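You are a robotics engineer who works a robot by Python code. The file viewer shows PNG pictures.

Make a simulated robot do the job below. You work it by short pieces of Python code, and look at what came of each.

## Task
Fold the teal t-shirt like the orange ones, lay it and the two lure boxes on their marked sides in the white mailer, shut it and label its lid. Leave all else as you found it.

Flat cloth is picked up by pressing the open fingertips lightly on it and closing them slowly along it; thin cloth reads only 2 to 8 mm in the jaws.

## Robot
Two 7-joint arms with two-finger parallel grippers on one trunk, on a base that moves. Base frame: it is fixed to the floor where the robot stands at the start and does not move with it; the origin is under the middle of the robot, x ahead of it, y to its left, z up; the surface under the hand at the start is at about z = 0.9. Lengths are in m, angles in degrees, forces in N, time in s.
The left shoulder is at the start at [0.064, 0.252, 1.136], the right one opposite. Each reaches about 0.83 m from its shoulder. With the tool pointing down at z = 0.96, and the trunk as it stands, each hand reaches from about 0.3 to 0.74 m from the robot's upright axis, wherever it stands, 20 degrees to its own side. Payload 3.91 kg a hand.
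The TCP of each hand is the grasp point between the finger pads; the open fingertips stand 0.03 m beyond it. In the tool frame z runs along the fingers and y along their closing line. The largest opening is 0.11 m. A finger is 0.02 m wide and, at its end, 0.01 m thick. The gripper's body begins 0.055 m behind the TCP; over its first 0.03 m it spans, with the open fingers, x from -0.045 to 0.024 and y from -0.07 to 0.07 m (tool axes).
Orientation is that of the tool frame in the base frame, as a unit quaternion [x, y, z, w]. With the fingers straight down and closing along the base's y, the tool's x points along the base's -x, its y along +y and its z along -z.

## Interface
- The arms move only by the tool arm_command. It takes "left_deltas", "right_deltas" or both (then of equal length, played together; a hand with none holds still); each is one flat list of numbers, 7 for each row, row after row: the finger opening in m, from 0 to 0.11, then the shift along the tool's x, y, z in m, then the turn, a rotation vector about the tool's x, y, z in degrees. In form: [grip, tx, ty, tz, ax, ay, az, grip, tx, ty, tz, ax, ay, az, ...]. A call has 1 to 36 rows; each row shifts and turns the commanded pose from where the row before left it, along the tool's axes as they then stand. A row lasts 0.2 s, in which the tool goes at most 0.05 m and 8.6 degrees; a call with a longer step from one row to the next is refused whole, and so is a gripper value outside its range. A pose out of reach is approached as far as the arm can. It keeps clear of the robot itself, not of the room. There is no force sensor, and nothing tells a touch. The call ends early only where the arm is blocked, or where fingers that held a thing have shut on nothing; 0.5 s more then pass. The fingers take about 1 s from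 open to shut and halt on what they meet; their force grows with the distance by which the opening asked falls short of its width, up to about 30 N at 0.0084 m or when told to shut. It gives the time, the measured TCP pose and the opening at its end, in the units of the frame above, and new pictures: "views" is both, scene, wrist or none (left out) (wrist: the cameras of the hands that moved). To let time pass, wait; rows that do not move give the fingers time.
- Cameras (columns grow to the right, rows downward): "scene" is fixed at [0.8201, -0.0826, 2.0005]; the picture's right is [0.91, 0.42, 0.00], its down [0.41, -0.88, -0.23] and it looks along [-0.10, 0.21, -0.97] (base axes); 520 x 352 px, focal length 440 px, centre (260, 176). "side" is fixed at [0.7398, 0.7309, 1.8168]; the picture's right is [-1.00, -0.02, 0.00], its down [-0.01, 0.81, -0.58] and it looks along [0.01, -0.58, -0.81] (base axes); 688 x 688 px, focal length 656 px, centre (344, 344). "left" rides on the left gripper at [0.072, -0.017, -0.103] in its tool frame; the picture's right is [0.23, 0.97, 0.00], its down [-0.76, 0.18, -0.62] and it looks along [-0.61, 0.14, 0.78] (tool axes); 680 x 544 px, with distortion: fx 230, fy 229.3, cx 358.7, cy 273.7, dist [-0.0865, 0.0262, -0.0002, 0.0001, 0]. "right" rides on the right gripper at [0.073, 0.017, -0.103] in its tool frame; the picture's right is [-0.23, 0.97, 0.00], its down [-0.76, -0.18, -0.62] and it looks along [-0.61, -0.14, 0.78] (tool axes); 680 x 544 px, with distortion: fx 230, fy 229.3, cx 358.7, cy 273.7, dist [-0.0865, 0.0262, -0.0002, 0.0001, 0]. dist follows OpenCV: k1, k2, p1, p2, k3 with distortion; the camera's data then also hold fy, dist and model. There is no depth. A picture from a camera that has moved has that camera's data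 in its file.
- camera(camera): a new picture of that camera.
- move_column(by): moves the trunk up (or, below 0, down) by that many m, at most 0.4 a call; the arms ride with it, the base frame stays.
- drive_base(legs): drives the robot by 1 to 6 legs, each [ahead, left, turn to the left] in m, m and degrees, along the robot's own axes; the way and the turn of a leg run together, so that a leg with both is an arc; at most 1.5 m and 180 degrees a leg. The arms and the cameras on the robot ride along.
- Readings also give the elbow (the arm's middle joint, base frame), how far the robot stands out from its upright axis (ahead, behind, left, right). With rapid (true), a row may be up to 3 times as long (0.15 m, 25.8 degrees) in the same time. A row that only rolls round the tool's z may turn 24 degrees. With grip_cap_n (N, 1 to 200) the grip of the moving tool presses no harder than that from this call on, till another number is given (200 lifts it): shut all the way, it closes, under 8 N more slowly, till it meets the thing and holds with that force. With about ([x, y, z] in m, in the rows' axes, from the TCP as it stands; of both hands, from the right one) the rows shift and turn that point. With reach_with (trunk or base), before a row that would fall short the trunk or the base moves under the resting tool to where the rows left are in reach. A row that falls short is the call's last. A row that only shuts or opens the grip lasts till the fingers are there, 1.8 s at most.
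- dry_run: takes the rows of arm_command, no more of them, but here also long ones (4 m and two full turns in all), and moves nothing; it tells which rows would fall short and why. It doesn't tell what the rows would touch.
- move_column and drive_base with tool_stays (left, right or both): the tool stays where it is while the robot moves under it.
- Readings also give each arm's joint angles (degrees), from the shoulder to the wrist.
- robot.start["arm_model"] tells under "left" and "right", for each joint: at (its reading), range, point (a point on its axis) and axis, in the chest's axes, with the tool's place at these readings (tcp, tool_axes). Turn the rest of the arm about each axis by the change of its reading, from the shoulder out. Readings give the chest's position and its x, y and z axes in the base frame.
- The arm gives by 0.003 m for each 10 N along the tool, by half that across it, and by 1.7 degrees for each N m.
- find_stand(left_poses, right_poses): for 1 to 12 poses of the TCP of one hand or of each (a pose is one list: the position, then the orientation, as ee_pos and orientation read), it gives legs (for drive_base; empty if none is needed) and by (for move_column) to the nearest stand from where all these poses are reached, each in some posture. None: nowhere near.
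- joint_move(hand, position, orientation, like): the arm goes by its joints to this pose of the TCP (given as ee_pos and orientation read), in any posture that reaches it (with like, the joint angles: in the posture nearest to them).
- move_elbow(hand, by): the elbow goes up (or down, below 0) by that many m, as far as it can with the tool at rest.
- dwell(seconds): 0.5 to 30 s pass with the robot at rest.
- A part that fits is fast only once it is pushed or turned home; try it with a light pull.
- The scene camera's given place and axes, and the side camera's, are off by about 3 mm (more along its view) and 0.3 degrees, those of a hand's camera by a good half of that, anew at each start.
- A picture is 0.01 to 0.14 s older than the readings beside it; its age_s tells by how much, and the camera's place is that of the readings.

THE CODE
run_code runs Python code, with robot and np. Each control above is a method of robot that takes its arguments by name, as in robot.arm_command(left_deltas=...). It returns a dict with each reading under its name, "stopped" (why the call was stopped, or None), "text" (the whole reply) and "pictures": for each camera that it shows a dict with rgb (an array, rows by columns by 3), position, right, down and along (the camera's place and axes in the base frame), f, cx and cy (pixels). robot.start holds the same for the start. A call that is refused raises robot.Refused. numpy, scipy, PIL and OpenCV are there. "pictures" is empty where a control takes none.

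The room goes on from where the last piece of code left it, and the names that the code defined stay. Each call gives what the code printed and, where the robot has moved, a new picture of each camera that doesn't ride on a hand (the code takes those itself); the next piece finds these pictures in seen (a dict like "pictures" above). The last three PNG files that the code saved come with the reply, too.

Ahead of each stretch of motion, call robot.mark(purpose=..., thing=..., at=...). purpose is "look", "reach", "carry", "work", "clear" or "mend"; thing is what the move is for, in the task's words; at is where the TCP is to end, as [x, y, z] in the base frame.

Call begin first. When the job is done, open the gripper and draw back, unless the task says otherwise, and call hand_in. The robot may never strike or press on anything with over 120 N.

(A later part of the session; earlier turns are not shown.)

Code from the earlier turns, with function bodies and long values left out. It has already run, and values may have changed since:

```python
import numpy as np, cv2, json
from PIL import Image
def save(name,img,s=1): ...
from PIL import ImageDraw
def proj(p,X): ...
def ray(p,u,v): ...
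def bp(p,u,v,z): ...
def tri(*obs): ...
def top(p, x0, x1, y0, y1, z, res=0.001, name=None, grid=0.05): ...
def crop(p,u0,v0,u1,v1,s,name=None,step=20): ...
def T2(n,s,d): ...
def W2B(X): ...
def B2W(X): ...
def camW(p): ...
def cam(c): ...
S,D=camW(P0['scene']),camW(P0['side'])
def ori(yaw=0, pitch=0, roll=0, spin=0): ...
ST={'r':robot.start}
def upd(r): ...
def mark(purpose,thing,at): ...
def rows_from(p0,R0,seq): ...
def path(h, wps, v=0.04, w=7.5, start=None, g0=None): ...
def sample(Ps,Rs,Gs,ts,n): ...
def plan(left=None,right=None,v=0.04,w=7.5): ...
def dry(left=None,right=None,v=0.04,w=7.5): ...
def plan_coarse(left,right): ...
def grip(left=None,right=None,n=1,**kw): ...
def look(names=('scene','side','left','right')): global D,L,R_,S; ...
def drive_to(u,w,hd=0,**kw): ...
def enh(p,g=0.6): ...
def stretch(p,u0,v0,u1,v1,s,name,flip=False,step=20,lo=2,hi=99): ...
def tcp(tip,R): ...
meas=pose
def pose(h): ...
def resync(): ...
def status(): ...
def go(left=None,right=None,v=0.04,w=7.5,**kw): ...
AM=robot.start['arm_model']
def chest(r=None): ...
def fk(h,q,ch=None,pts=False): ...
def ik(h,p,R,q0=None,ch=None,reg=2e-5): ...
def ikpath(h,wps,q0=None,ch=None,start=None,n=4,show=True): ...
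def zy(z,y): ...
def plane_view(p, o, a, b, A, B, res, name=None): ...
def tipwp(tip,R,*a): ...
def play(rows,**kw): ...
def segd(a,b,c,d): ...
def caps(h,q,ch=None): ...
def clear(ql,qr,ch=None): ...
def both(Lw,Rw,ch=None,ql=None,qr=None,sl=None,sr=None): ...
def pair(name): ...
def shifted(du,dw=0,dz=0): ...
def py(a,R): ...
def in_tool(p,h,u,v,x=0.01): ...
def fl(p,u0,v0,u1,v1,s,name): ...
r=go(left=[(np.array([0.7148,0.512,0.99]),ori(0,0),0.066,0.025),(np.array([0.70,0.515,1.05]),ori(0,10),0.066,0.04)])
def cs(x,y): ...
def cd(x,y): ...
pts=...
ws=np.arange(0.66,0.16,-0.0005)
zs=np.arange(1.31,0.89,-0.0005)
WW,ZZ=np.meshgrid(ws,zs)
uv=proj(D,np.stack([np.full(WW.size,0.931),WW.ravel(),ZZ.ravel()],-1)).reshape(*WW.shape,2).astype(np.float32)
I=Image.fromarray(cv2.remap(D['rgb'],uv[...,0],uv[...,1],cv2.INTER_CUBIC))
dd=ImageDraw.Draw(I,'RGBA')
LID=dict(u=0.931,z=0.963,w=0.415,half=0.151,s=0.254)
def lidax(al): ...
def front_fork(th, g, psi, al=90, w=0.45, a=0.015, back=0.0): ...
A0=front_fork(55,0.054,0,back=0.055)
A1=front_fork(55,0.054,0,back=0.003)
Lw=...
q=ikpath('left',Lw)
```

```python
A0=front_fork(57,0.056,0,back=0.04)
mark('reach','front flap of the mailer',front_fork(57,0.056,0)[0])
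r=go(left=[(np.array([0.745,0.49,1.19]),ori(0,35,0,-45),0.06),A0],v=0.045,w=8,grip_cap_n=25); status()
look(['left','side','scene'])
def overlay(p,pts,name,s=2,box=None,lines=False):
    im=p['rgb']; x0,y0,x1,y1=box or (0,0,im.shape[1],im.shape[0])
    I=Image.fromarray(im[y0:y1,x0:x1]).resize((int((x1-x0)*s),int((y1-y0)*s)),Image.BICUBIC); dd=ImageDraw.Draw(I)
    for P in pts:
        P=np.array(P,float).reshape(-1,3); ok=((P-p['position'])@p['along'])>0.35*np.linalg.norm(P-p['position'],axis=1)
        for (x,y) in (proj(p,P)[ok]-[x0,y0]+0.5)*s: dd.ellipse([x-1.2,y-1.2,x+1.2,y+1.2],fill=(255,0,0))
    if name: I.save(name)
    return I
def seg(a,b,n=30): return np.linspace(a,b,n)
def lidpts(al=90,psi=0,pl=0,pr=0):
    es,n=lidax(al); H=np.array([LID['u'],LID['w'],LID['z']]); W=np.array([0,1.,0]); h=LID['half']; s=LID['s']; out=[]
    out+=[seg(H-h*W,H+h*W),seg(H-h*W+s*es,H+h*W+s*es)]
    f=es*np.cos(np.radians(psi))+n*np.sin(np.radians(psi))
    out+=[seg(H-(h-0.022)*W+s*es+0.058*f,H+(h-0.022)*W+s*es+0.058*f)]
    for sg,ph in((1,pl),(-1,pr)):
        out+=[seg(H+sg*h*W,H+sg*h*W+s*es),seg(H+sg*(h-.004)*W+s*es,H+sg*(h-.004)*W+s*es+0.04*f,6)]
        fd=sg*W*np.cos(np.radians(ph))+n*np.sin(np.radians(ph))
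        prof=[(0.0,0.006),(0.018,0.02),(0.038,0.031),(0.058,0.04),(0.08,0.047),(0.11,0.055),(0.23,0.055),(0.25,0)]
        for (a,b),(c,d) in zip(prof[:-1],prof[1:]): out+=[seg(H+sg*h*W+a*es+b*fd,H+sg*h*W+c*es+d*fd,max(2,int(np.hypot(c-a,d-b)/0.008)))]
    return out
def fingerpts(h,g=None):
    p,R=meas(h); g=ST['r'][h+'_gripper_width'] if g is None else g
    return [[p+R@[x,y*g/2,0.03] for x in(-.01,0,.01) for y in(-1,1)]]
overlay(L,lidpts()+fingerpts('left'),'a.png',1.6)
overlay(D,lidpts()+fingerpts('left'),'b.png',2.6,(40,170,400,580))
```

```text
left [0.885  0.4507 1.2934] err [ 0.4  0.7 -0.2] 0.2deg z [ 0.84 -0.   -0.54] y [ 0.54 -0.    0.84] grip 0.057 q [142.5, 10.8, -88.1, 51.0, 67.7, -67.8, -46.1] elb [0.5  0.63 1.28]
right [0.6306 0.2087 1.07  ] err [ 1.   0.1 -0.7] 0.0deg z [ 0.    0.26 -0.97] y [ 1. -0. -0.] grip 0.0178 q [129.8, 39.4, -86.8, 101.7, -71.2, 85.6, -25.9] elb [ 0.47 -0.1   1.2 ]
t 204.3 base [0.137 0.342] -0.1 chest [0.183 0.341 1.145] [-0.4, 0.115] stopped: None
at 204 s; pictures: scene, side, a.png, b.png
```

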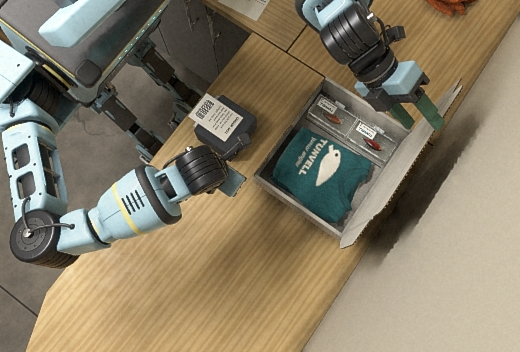

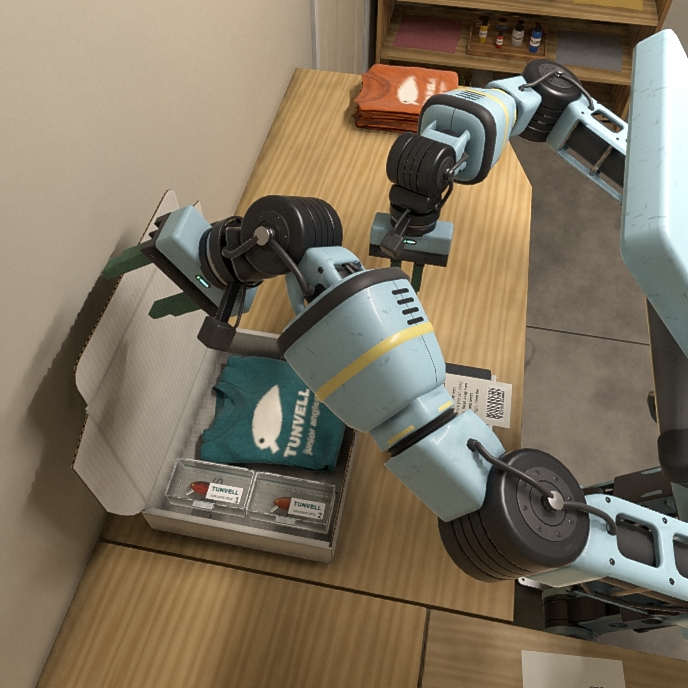

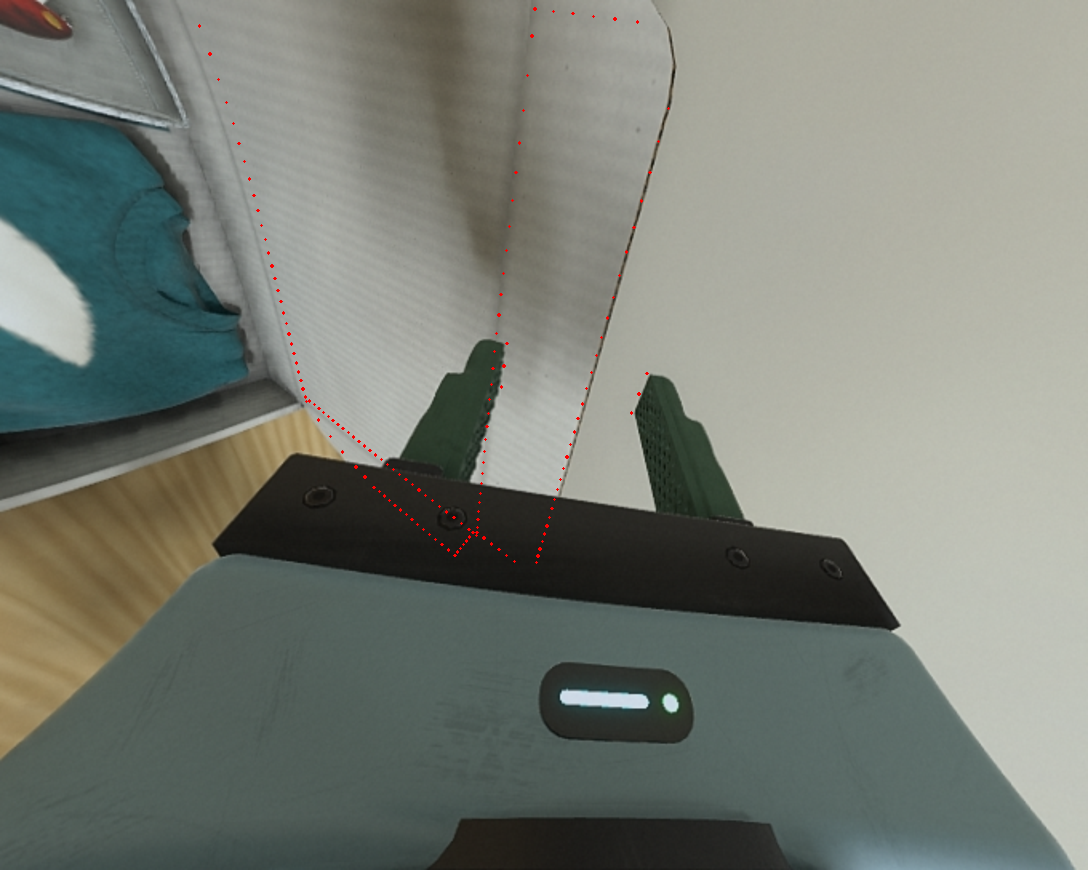

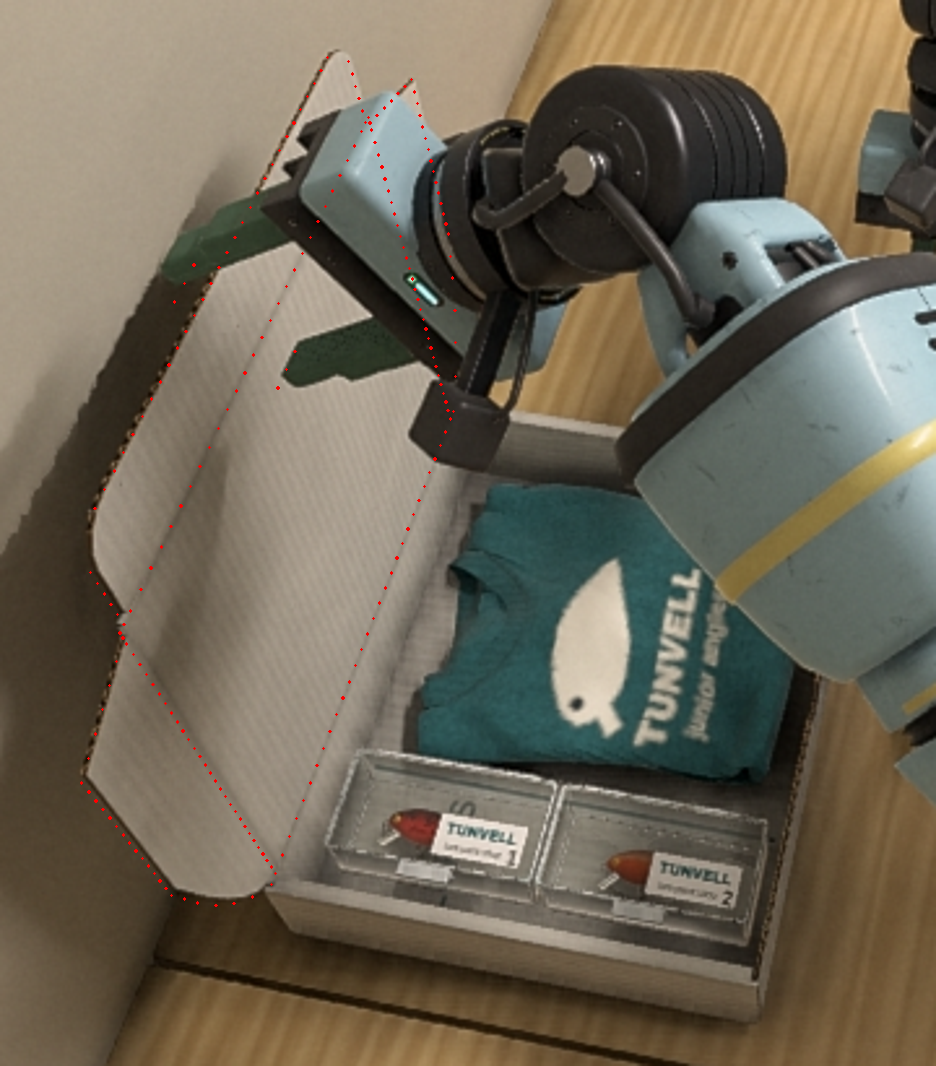

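```python
Lw=[(*front_fork(57,0.056,0,back=0.002),0.02),(*front_fork(58,0.036,20),0.008),(*front_fork(62,0.016,44),0.008),(*front_fork(75,0.007,68),0.008)]
mark('work','front flap of the mailer',front_fork(120,0.007,115)[0])
r=go(left=Lw,w=6); status()
look(['left','side','scene'])
overlay(L,lidpts(psi=68)+fingerpts('left'),'a.png',1.6)
overlay(D,lidpts(psi=68)+fingerpts('left'),'b.png',2.6,(40,170,400,580))
```

```text
left [0.8874 0.4504 1.2346] err [-0.5  0.4  3.6] 0.5deg z [ 0.97 -0.   -0.25] y [0.25 0.   0.97] grip 0.0088 q [136.7, 20.5, -96.0, 75.1, 39.0, -57.6, -16.5] elb [0.5  0.68 1.24]
right [0.6293 0.2086 1.0707] err [-0.3 -0.1  0. ] 0.0deg z [ 0.    0.26 -0.97] y [ 1. -0. -0.] grip 0.0178 q [129.8, 39.4, -86.8, 101.7, -71.1, 85.6, -25.9] elb [ 0.47 -0.1   1.2 ]
t 206.5 base [0.137 0.342] -0.1 chest [0.182 0.341 1.145] [-0.4, 0.115] stopped: None
at 207 s; pictures: scene, side, a.png, b.png
```

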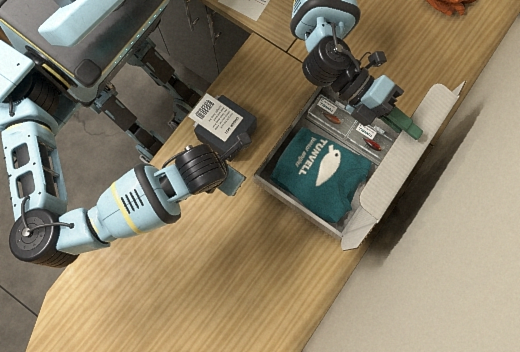

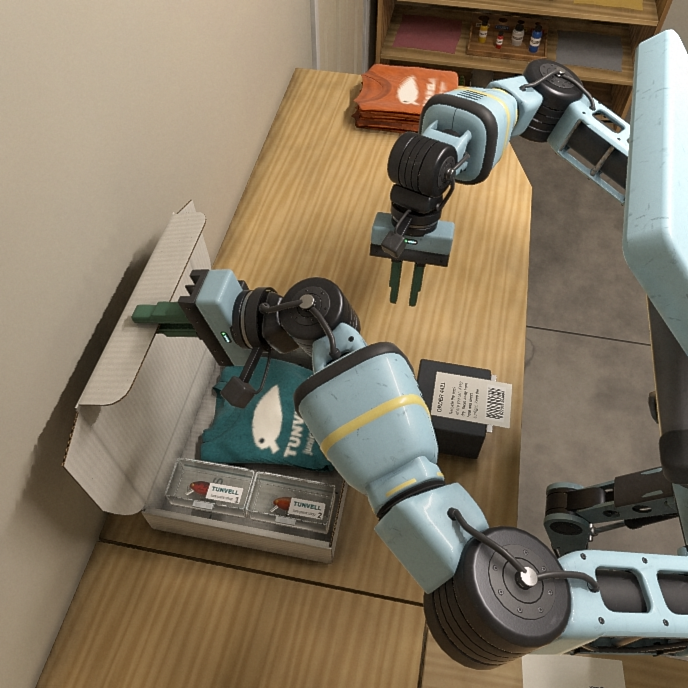

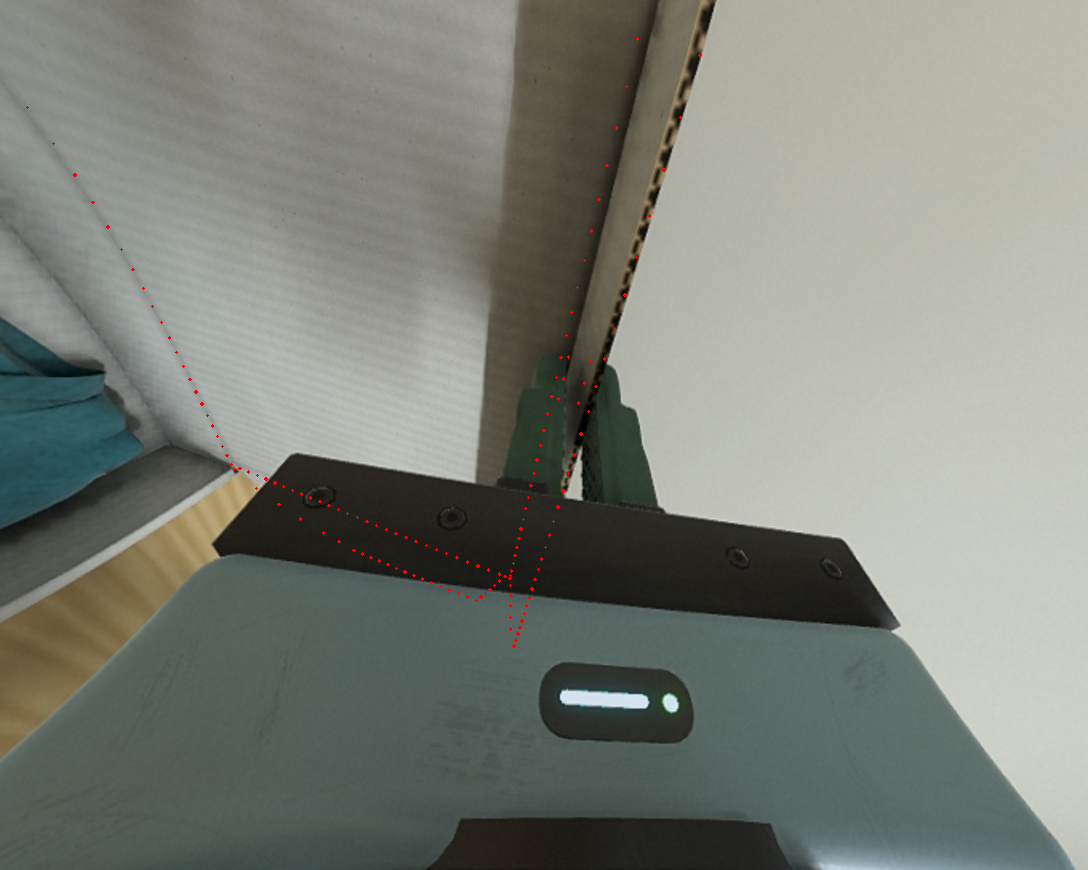

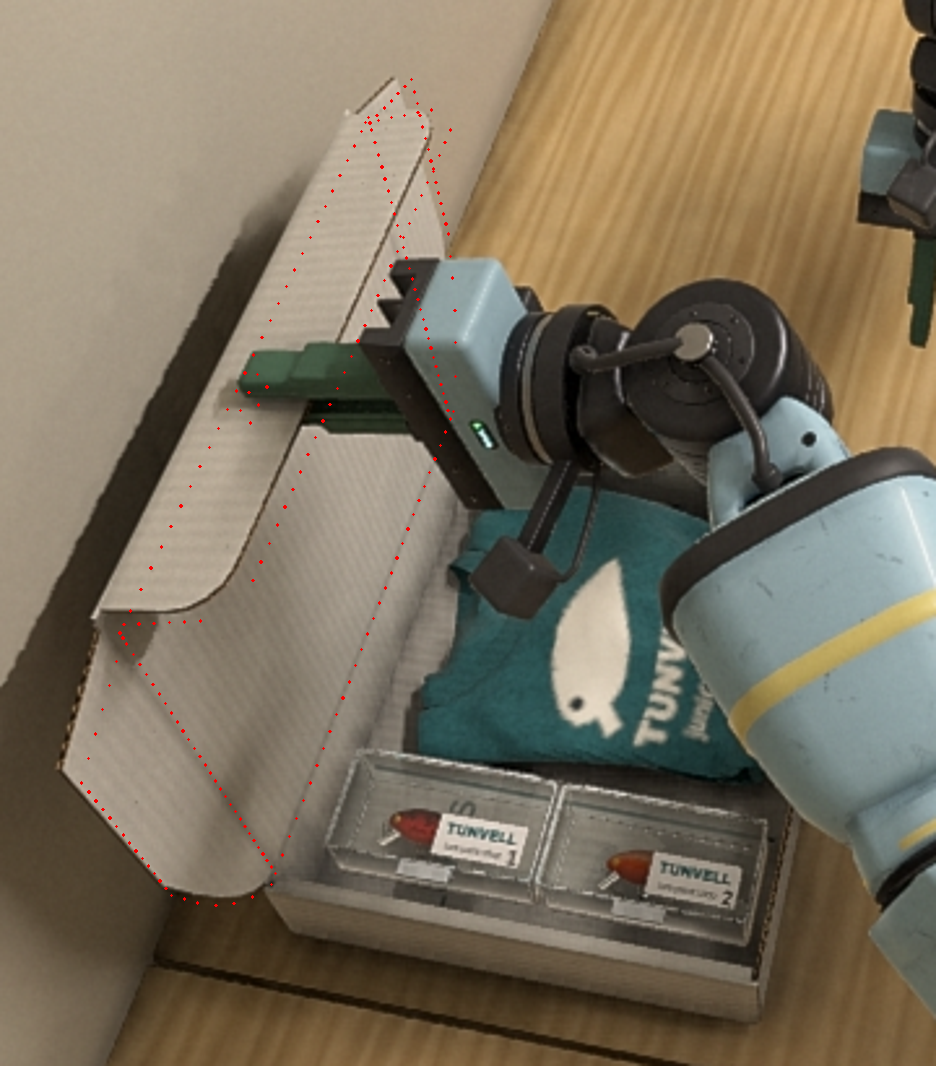

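```python
def fl2(p,u0,v0,u1,v1,s,name):
    im=p['rgb'][v0:v1,u0:u1].astype(np.float32)
    lo,hi=np.percentile(im,[0.5,99.5]); im=np.clip((im-lo)/(hi-lo),0,1)**0.6*255
    Image.fromarray(im.astype(np.uint8)).resize((int((u1-u0)*s),int((v1-v0)*s)),Image.LANCZOS).save(name)
fl2(L,300,180,430,330,6,'a.png')
def lid_fit_view(p,al_list,psi,name,box,s): 
    ims=[np.array(overlay(p,lidpts(al=a,psi=ps),None,s,box)) for a,ps in zip(al_list,psi)]
    Image.fromarray(np.hstack(ims)).save(name)
LID['z']=0.964; LID['s']=0.255
lid_fit_view(D,[92,92],[70,80],'b.png',(50,180,230,480),3.2)
lid_fit_view(L,[92,92],[70,80],'c.png',(300,0,470,330),3.2)
print(ST['r']['text'])
```

```text
time_s: 206.5
left_ee_pos: [0.9521, 0.2895, 1.2346]
left_orientation: [0.605, 0.509, 0.392, 0.47]
left_gripper_width: 0.0088
left_joint angles: [136.7, 20.5, -96.0, 75.1, 39.0, -57.6, -16.5]
left_elbow: [0.6151, 0.5841, 1.2421]
right_ee_pos: [0.656, 0.0961, 1.0707]
right_orientation: [0.761, 0.636, 0.1, -0.084]
right_gripper_width: 0.0178
right_joint angles: [129.8, 39.4, -86.8, 101.7, -71.1, 85.6, -25.9]
right_elbow: [0.4449, -0.1779, 1.1991]
left joints allow a turn about the tool's z of: [180.0, -250.0]
trunk travel left (down, up): [-0.4, 0.115]
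robot x, y, heading: [0.1941, 0.3133, -10.1]
stands out: [0.78, 0.29, 0.41, 0.51]
chest position: [0.2381, 0.3047, 1.1449]
chest axes: [[0.8789, -0.1544, -0.4512], [0.173, 0.9849, 0.0], [0.4444, -0.0781, 0.8924]]
at 207 s; pictures: a.png, b.png, c.png
```

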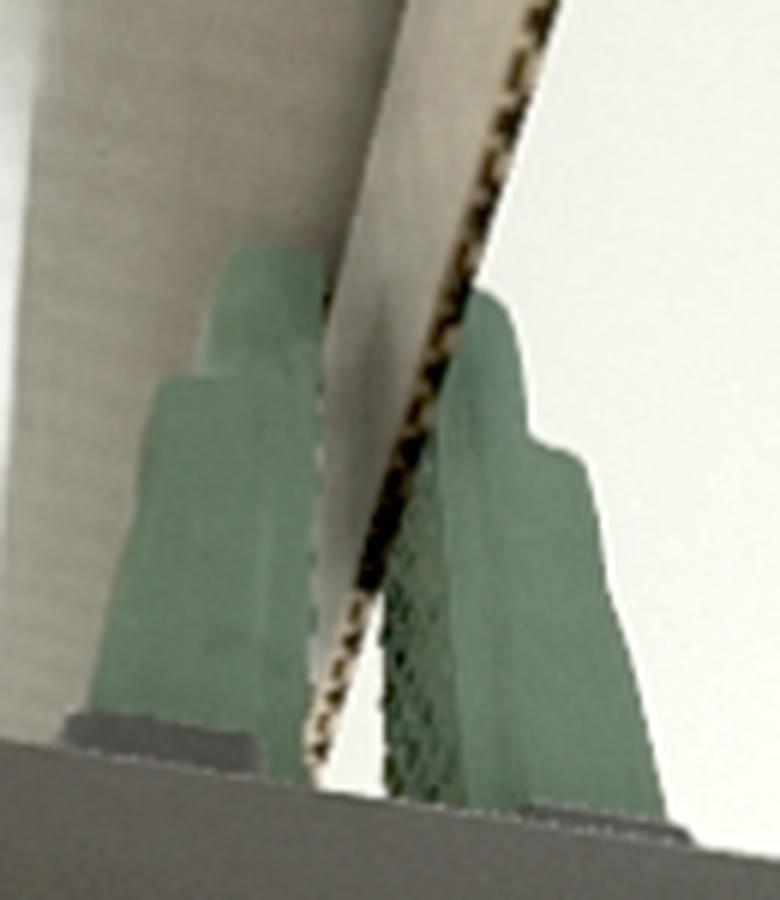

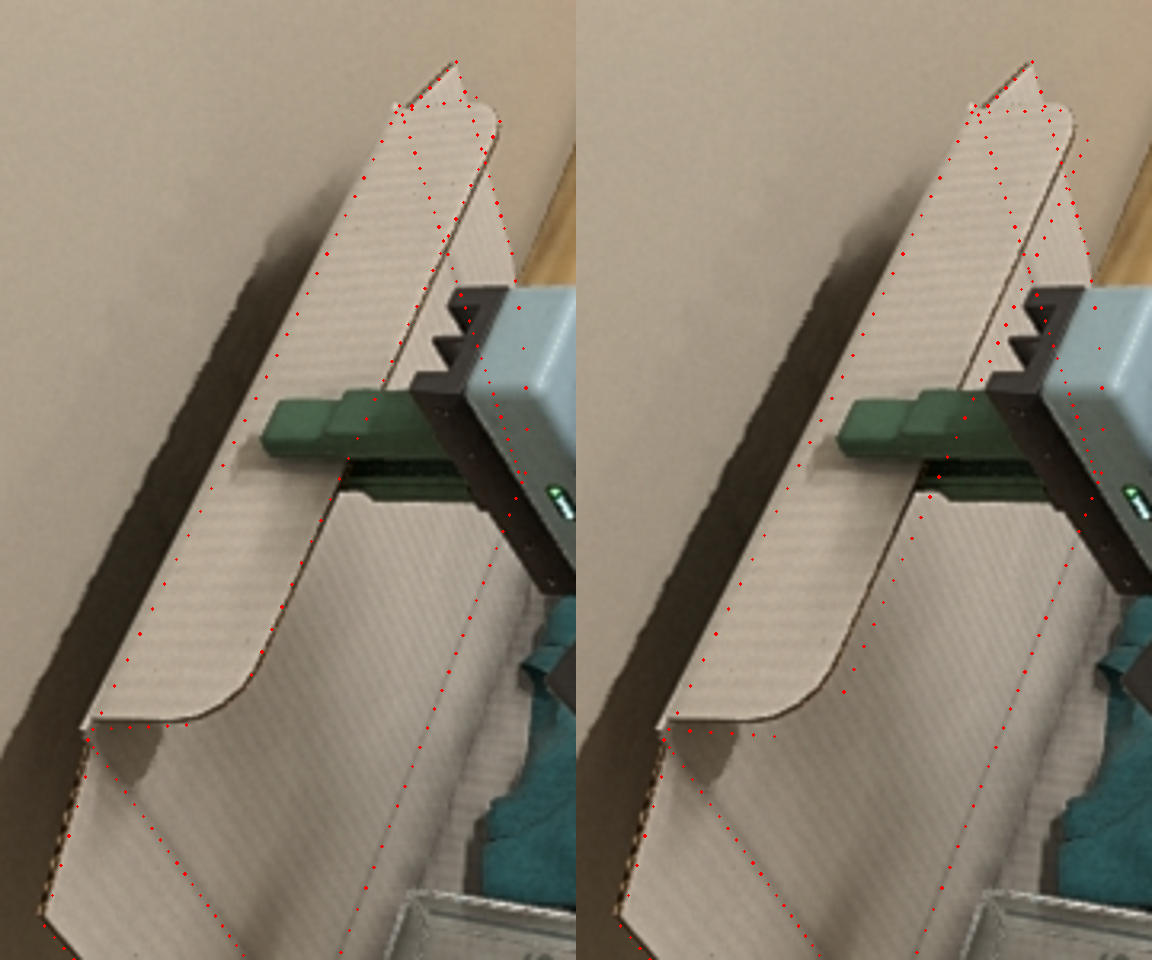

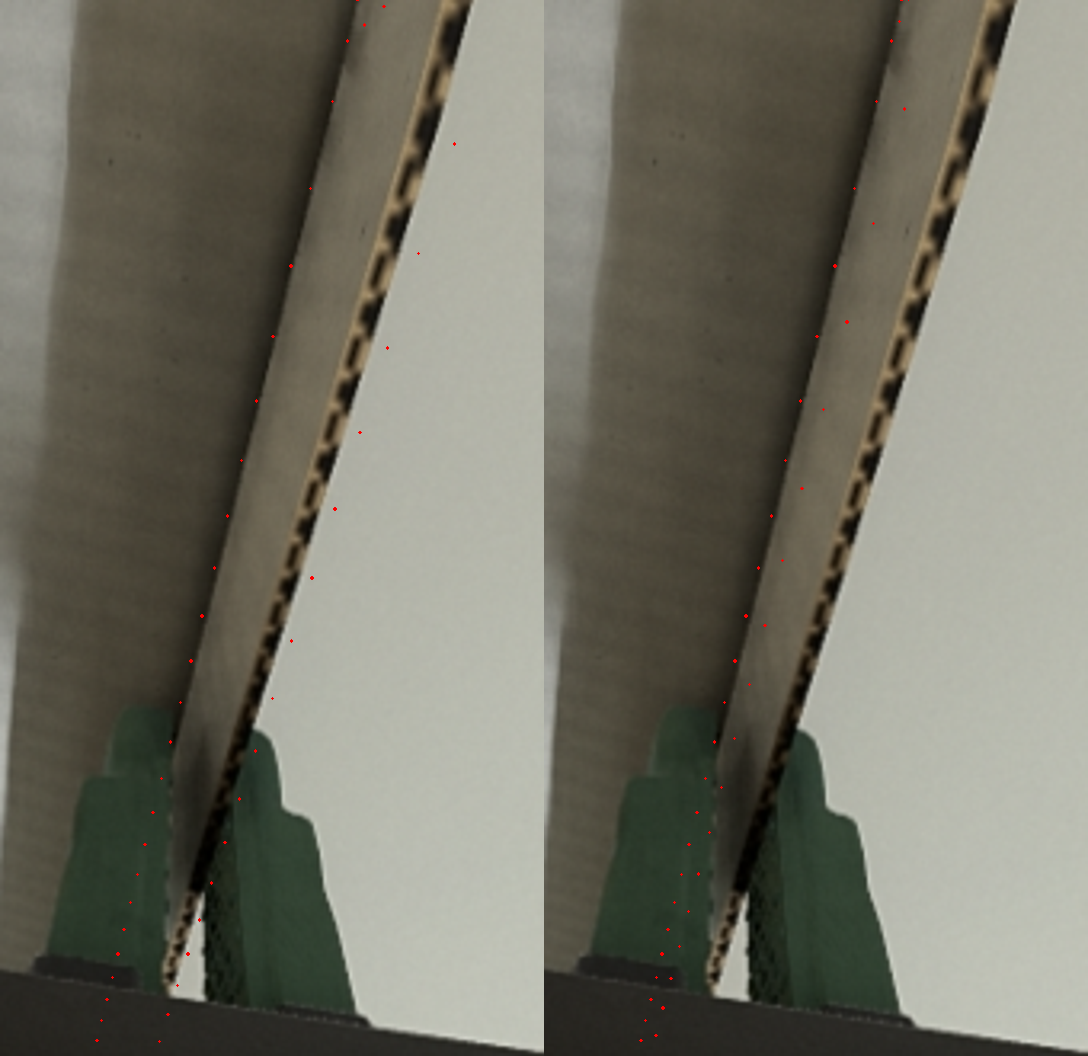

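```python
def front_edge(th,g,psi,al=90,w=0.45,k=0.004):
    es,n=lidax(al); C=np.array([LID['u'],w,LID['z']])+LID['s']*es
    p_=np.radians(psi); f=es*np.cos(p_)+n*np.sin(p_); m=-es*np.sin(p_)+n*np.cos(p_)
    R=ori(0,th,0,-90); t=R[:,2]; y=np.array([np.cos(np.radians(th)),0,np.sin(np.radians(th))])
    return (C+0.058*f-0.0015*m+k*t-g/2*y,R,g)
Lw=[(*front_edge(97,0.007,92,al=91),0.008),(*front_edge(122,0.007,118,al=90),0.008)]
print([x[0].round(4) for x in Lw])
r=go(left=Lw,w=6); status()
look(['left','side','scene']); Da=D;La=L
ims=[np.array(overlay(D,lidpts(al=90,psi=115),None,3.2,(50,180,330,480)))]
Image.fromarray(np.hstack(ims)).save('a.png')
overlay(L,lidpts(al=90,psi=115),'b.png',1.5)
```

```text
[array([0.8818, 0.45  , 1.2165]), array([0.8843, 0.45  , 1.1922])]
left [0.8849 0.4514 1.1948] err [0.5 1.4 2.6] 0.2deg z [0.85 0.   0.53] y [-0.53  0.    0.85] grip 0.0085 q [119.5, 19.9, -102.1, 75.0, -35.9, -66.9, 29.5] elb [0.52 0.68 1.15]
right [0.63   0.2085 1.0703] err [ 0.3 -0.1 -0.4] 0.0deg z [ 0.    0.26 -0.97] y [ 1. -0. -0.] grip 0.0178 q [129.7, 39.4, -86.9, 101.7, -71.2, 85.5, -25.9] elb [ 0.47 -0.1   1.2 ]
t 208.5 base [0.137 0.342] -0.1 chest [0.182 0.342 1.145] [-0.4, 0.115] stopped: None
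at 208 s; pictures: scene, side, a.png, b.png
```

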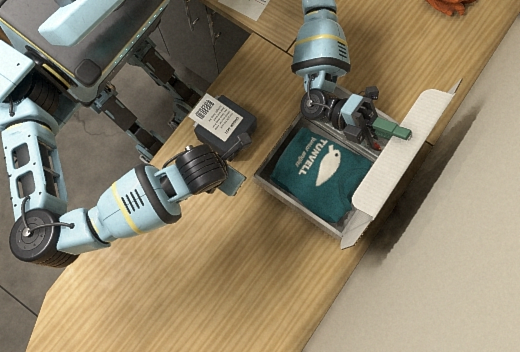

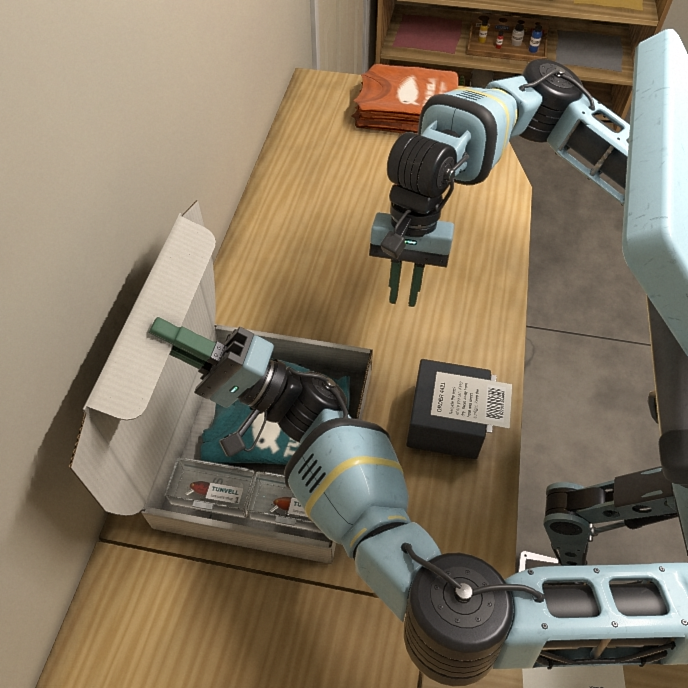

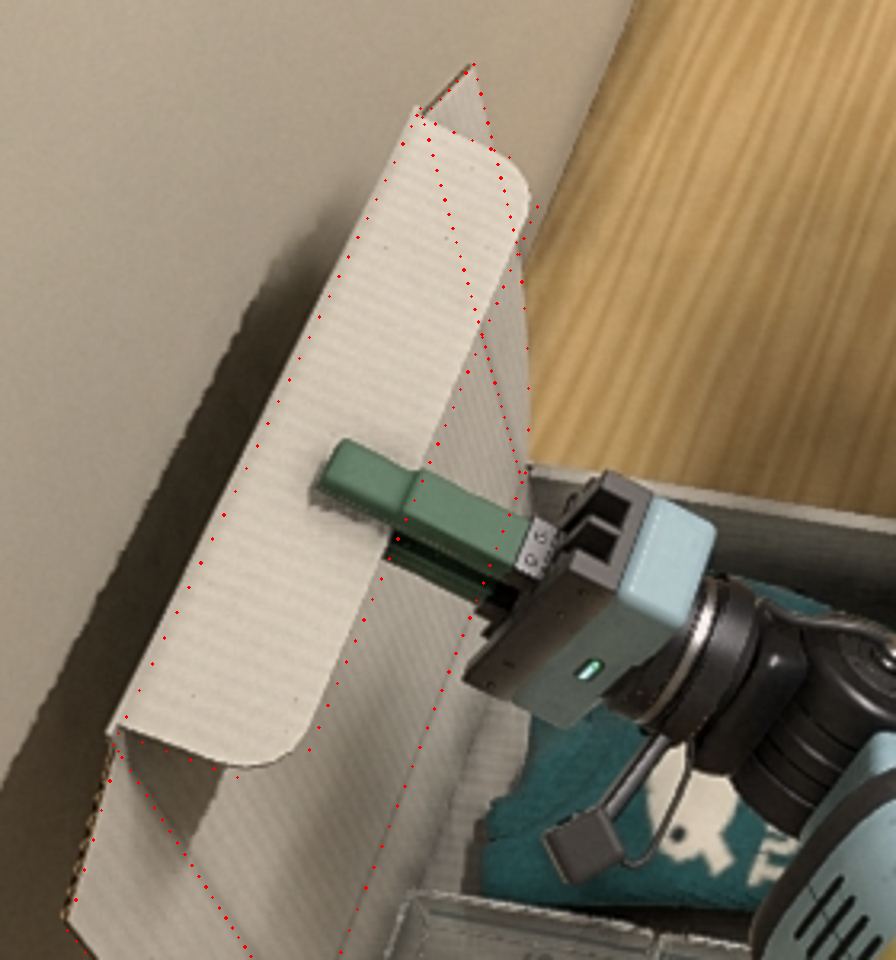

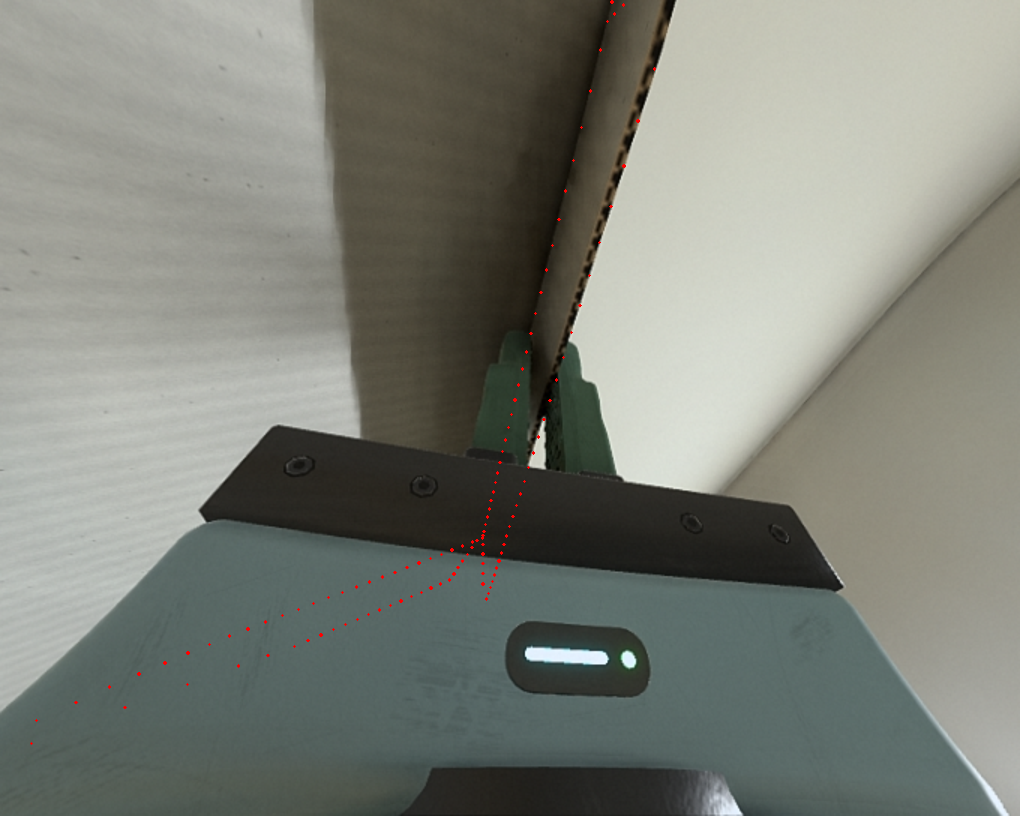

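```python
mark('clear','front flap of the mailer',front_edge(106,0.05,78)[0])
r=go(left=[(*front_edge(114,0.028,98),0.01),(*front_edge(106,0.05,78),0.01)],w=6); status()
look(['left','side','scene'])
ims=[np.array(overlay(D,lidpts(al=90,psi=ps),None,3,(50,180,250,480))) for ps in(80,95)]
Image.fromarray(np.hstack(ims)).save('a.png')
overlay(L,lidpts(al=90,psi=80),'b.png',1.5)
```

```text
left [0.8855 0.4501 1.21  ] err [0.2 0.1 0.4] 0.2deg z [ 0.96 -0.    0.28] y [-0.28  0.    0.96] grip 0.0502 q [125.7, 22.6, -99.6, 81.7, -12.6, -61.2, 15.2] elb [0.52 0.69 1.18]
right [0.63   0.2085 1.0704] err [ 0.3 -0.1 -0.3] 0.0deg z [ 0.    0.26 -0.97] y [ 1. -0. -0.] grip 0.0178 q [129.9, 39.4, -86.8, 101.6, -71.1, 85.6, -25.9] elb [ 0.47 -0.1   1.2 ]
t 209.4 base [0.137 0.342] -0.1 chest [0.183 0.341 1.144] [-0.4, 0.115] stopped: None
at 209 s; pictures: scene, side, a.png, b.png
```

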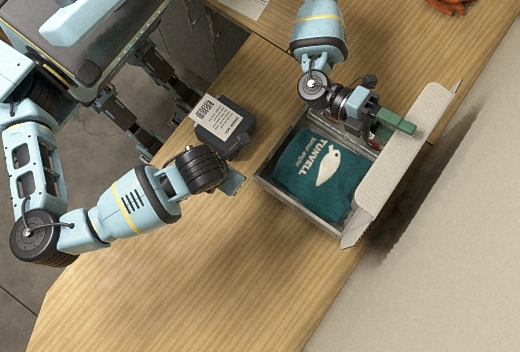

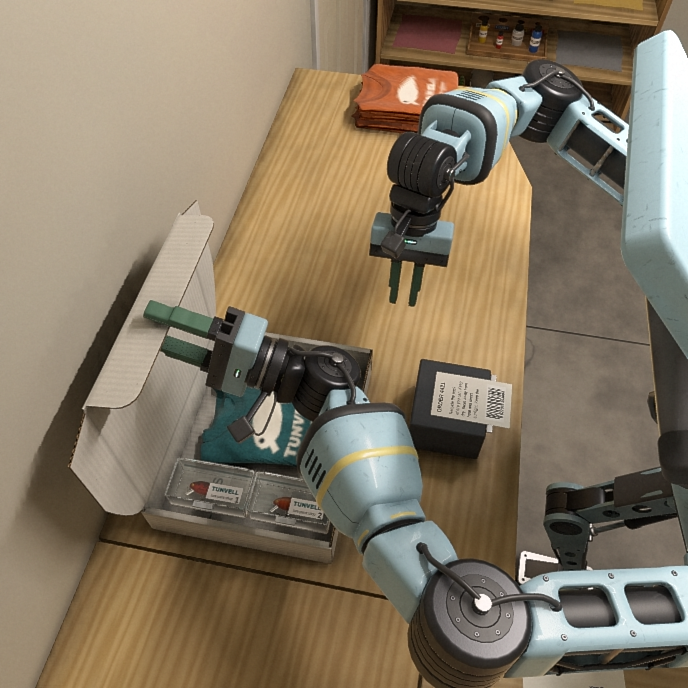

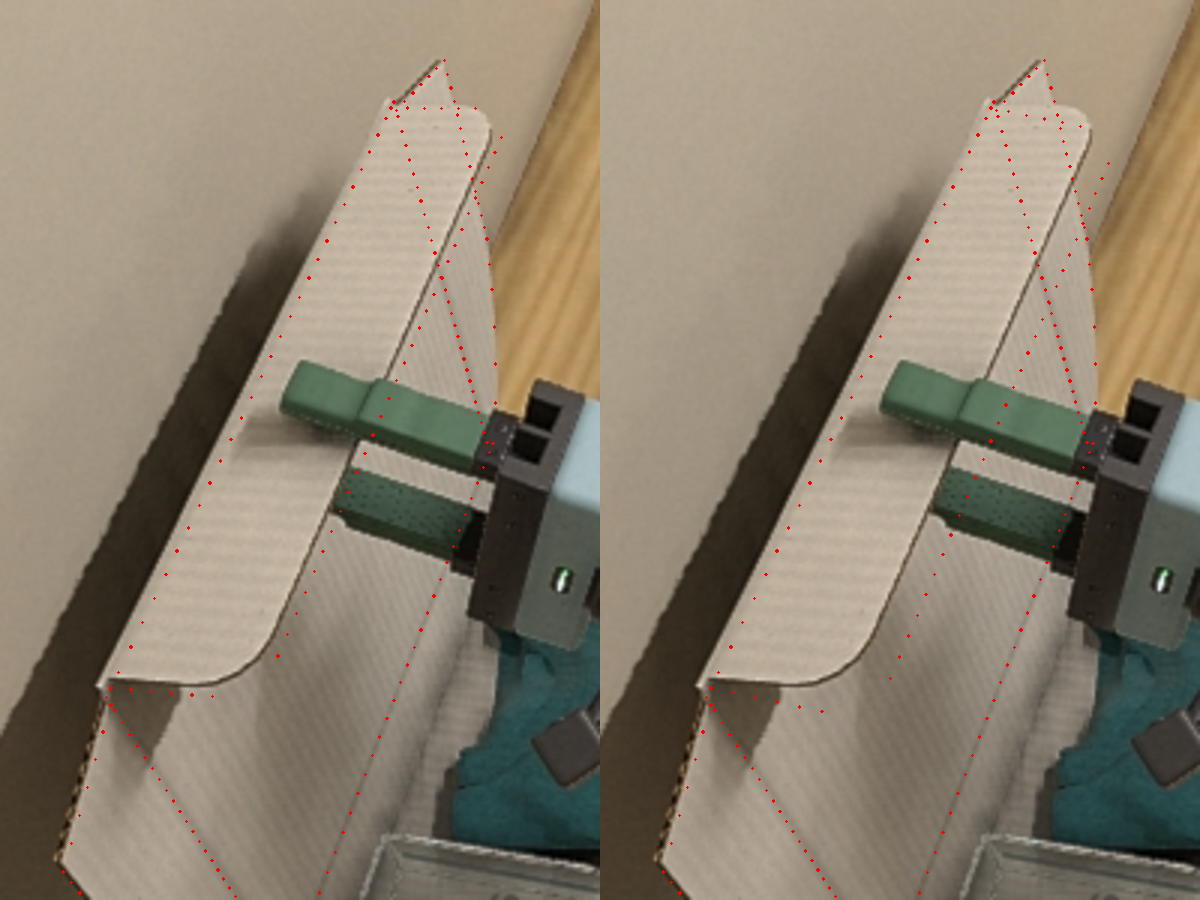

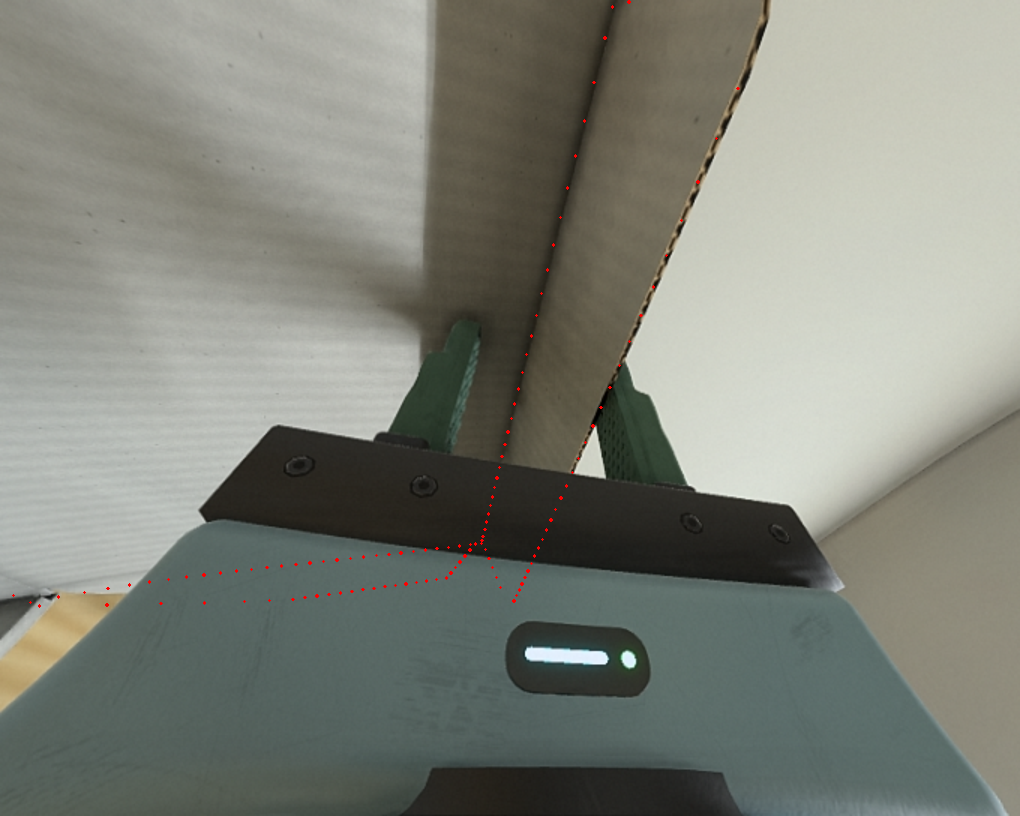

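```python
r=go(left=[(*front_edge(100,0.066,60),0.01)],w=6); status()
look(['left','side','scene'])
ims=[np.array(overlay(L,lidpts(al=90,psi=ps),None,1.8,(300,0,580,340))) for ps in(65,75)]
Image.fromarray(np.hstack(ims)).save('a.png')
ims=[np.array(overlay(D,lidpts(al=90,psi=ps),None,3,(50,180,250,480))) for ps in(65,75)]
Image.fromarray(np.hstack(ims)).save('b.png')
```

```text
left [0.8928 0.4506 1.2177] err [1.6 0.6 0.2] 0.2deg z [ 0.99 -0.    0.17] y [-0.17  0.    0.99] grip 0.0666 q [128.1, 22.4, -98.5, 80.5, -2.3, -58.1, 9.2] elb [0.51 0.69 1.19]
right [0.6301 0.2084 1.0702] err [ 0.4 -0.2 -0.5] 0.0deg z [ 0.    0.26 -0.97] y [ 1. -0. -0.] grip 0.0178 q [129.9, 39.4, -86.8, 101.7, -71.1, 85.6, -25.9] elb [ 0.47 -0.1   1.2 ]
t 210.9 base [0.137 0.342] -0.1 chest [0.183 0.341 1.144] [-0.4, 0.115] stopped: None
at 211 s; pictures: scene, side, a.png, b.png
```

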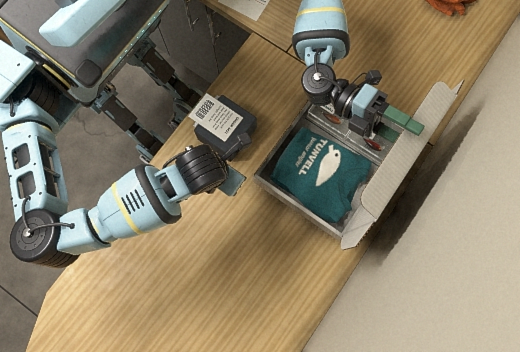

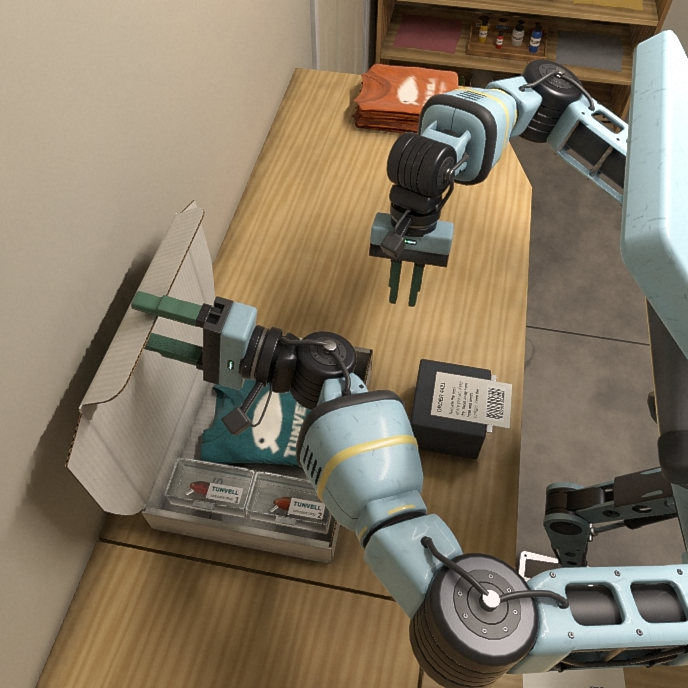

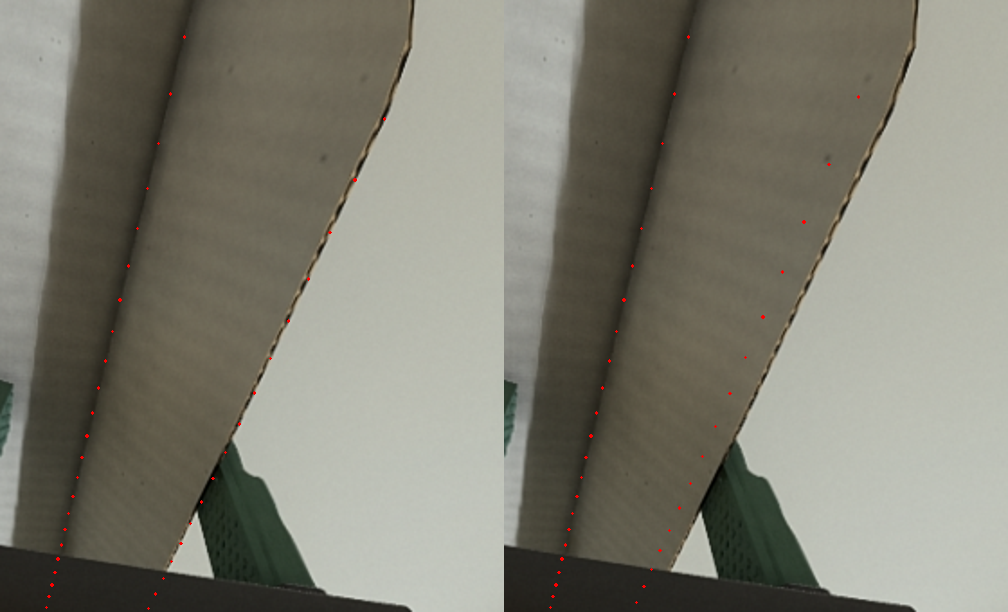

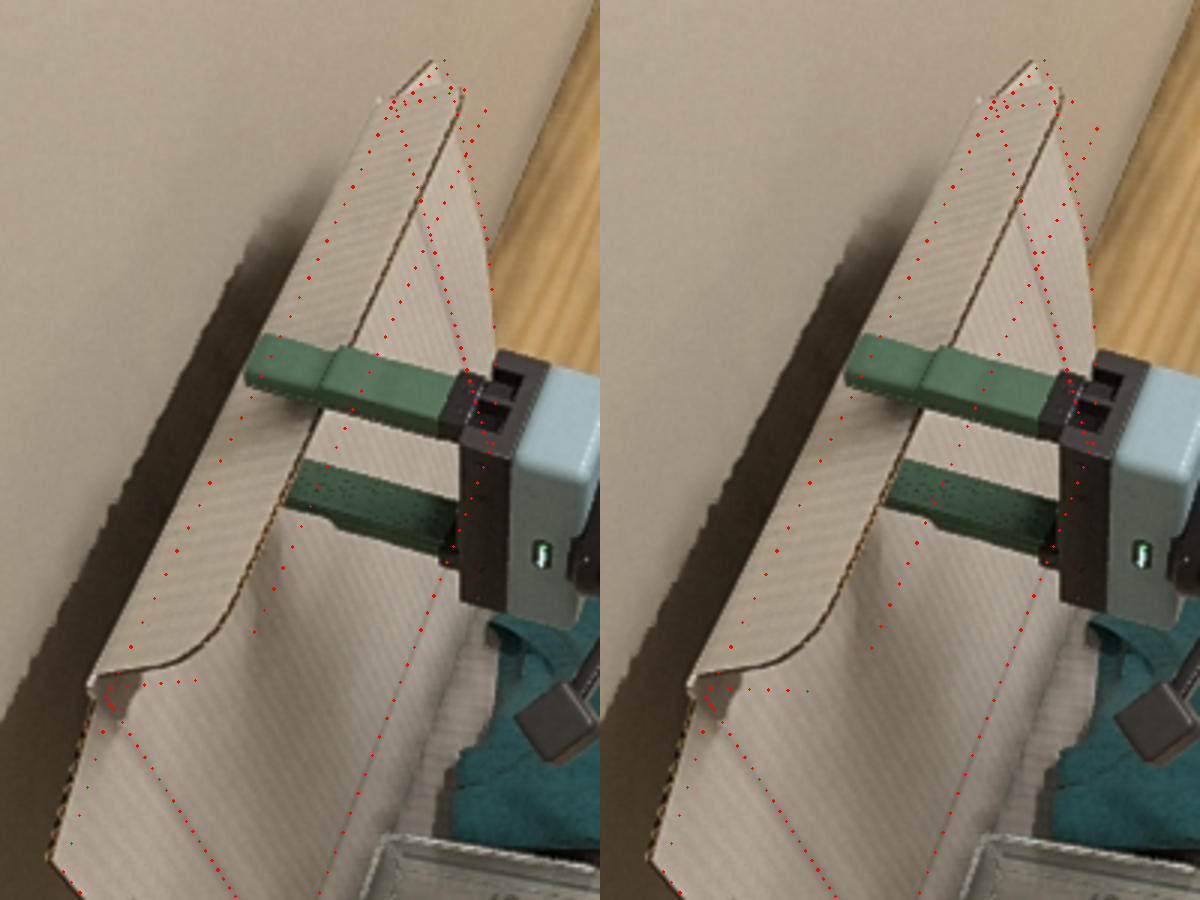

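```python
mark('clear','front flap of the mailer',[0.83,0.47,1.25])
r=go(left=[(np.array([0.886,0.45,1.238]),ori(0,96,0,-90),0.066,0.015),(np.array([0.83,0.47,1.25]),ori(0,90,0,-90),0.066,0.03)],w=6); status()
look(['left','side','scene'])
ims=[np.array(overlay(L,lidpts(al=90,psi=ps),None,1.8,(300,0,580,340))) for ps in(30,50)]
Image.fromarray(np.hstack(ims)).save('a.png')
ims=[np.array(overlay(D,lidpts(al=90,psi=ps),None,3,(50,180,250,480))) for ps in(30,50)]
Image.fromarray(np.hstack(ims)).save('b.png')
```

```text
left [0.8304 0.4704 1.2502] err [0.4 0.4 0.2] 0.2deg z [ 1. -0.  0.] y [-0.  0.  1.] grip 0.0662 q [136.7, 30.5, -97.4, 96.6, 17.6, -64.9, -0.8] elb [0.49 0.74 1.24]
right [0.6303 0.2084 1.0701] err [ 0.6 -0.2 -0.6] 0.0deg z [ 0.    0.26 -0.97] y [ 1. -0. -0.] grip 0.0178 q [129.7, 39.4, -86.9, 101.7, -71.2, 85.5, -25.9] elb [ 0.47 -0.1   1.2 ]
t 212.9 base [0.137 0.342] -0.1 chest [0.182 0.341 1.145] [-0.4, 0.115] stopped: None
at 213 s; pictures: scene, side, a.png, b.png
```

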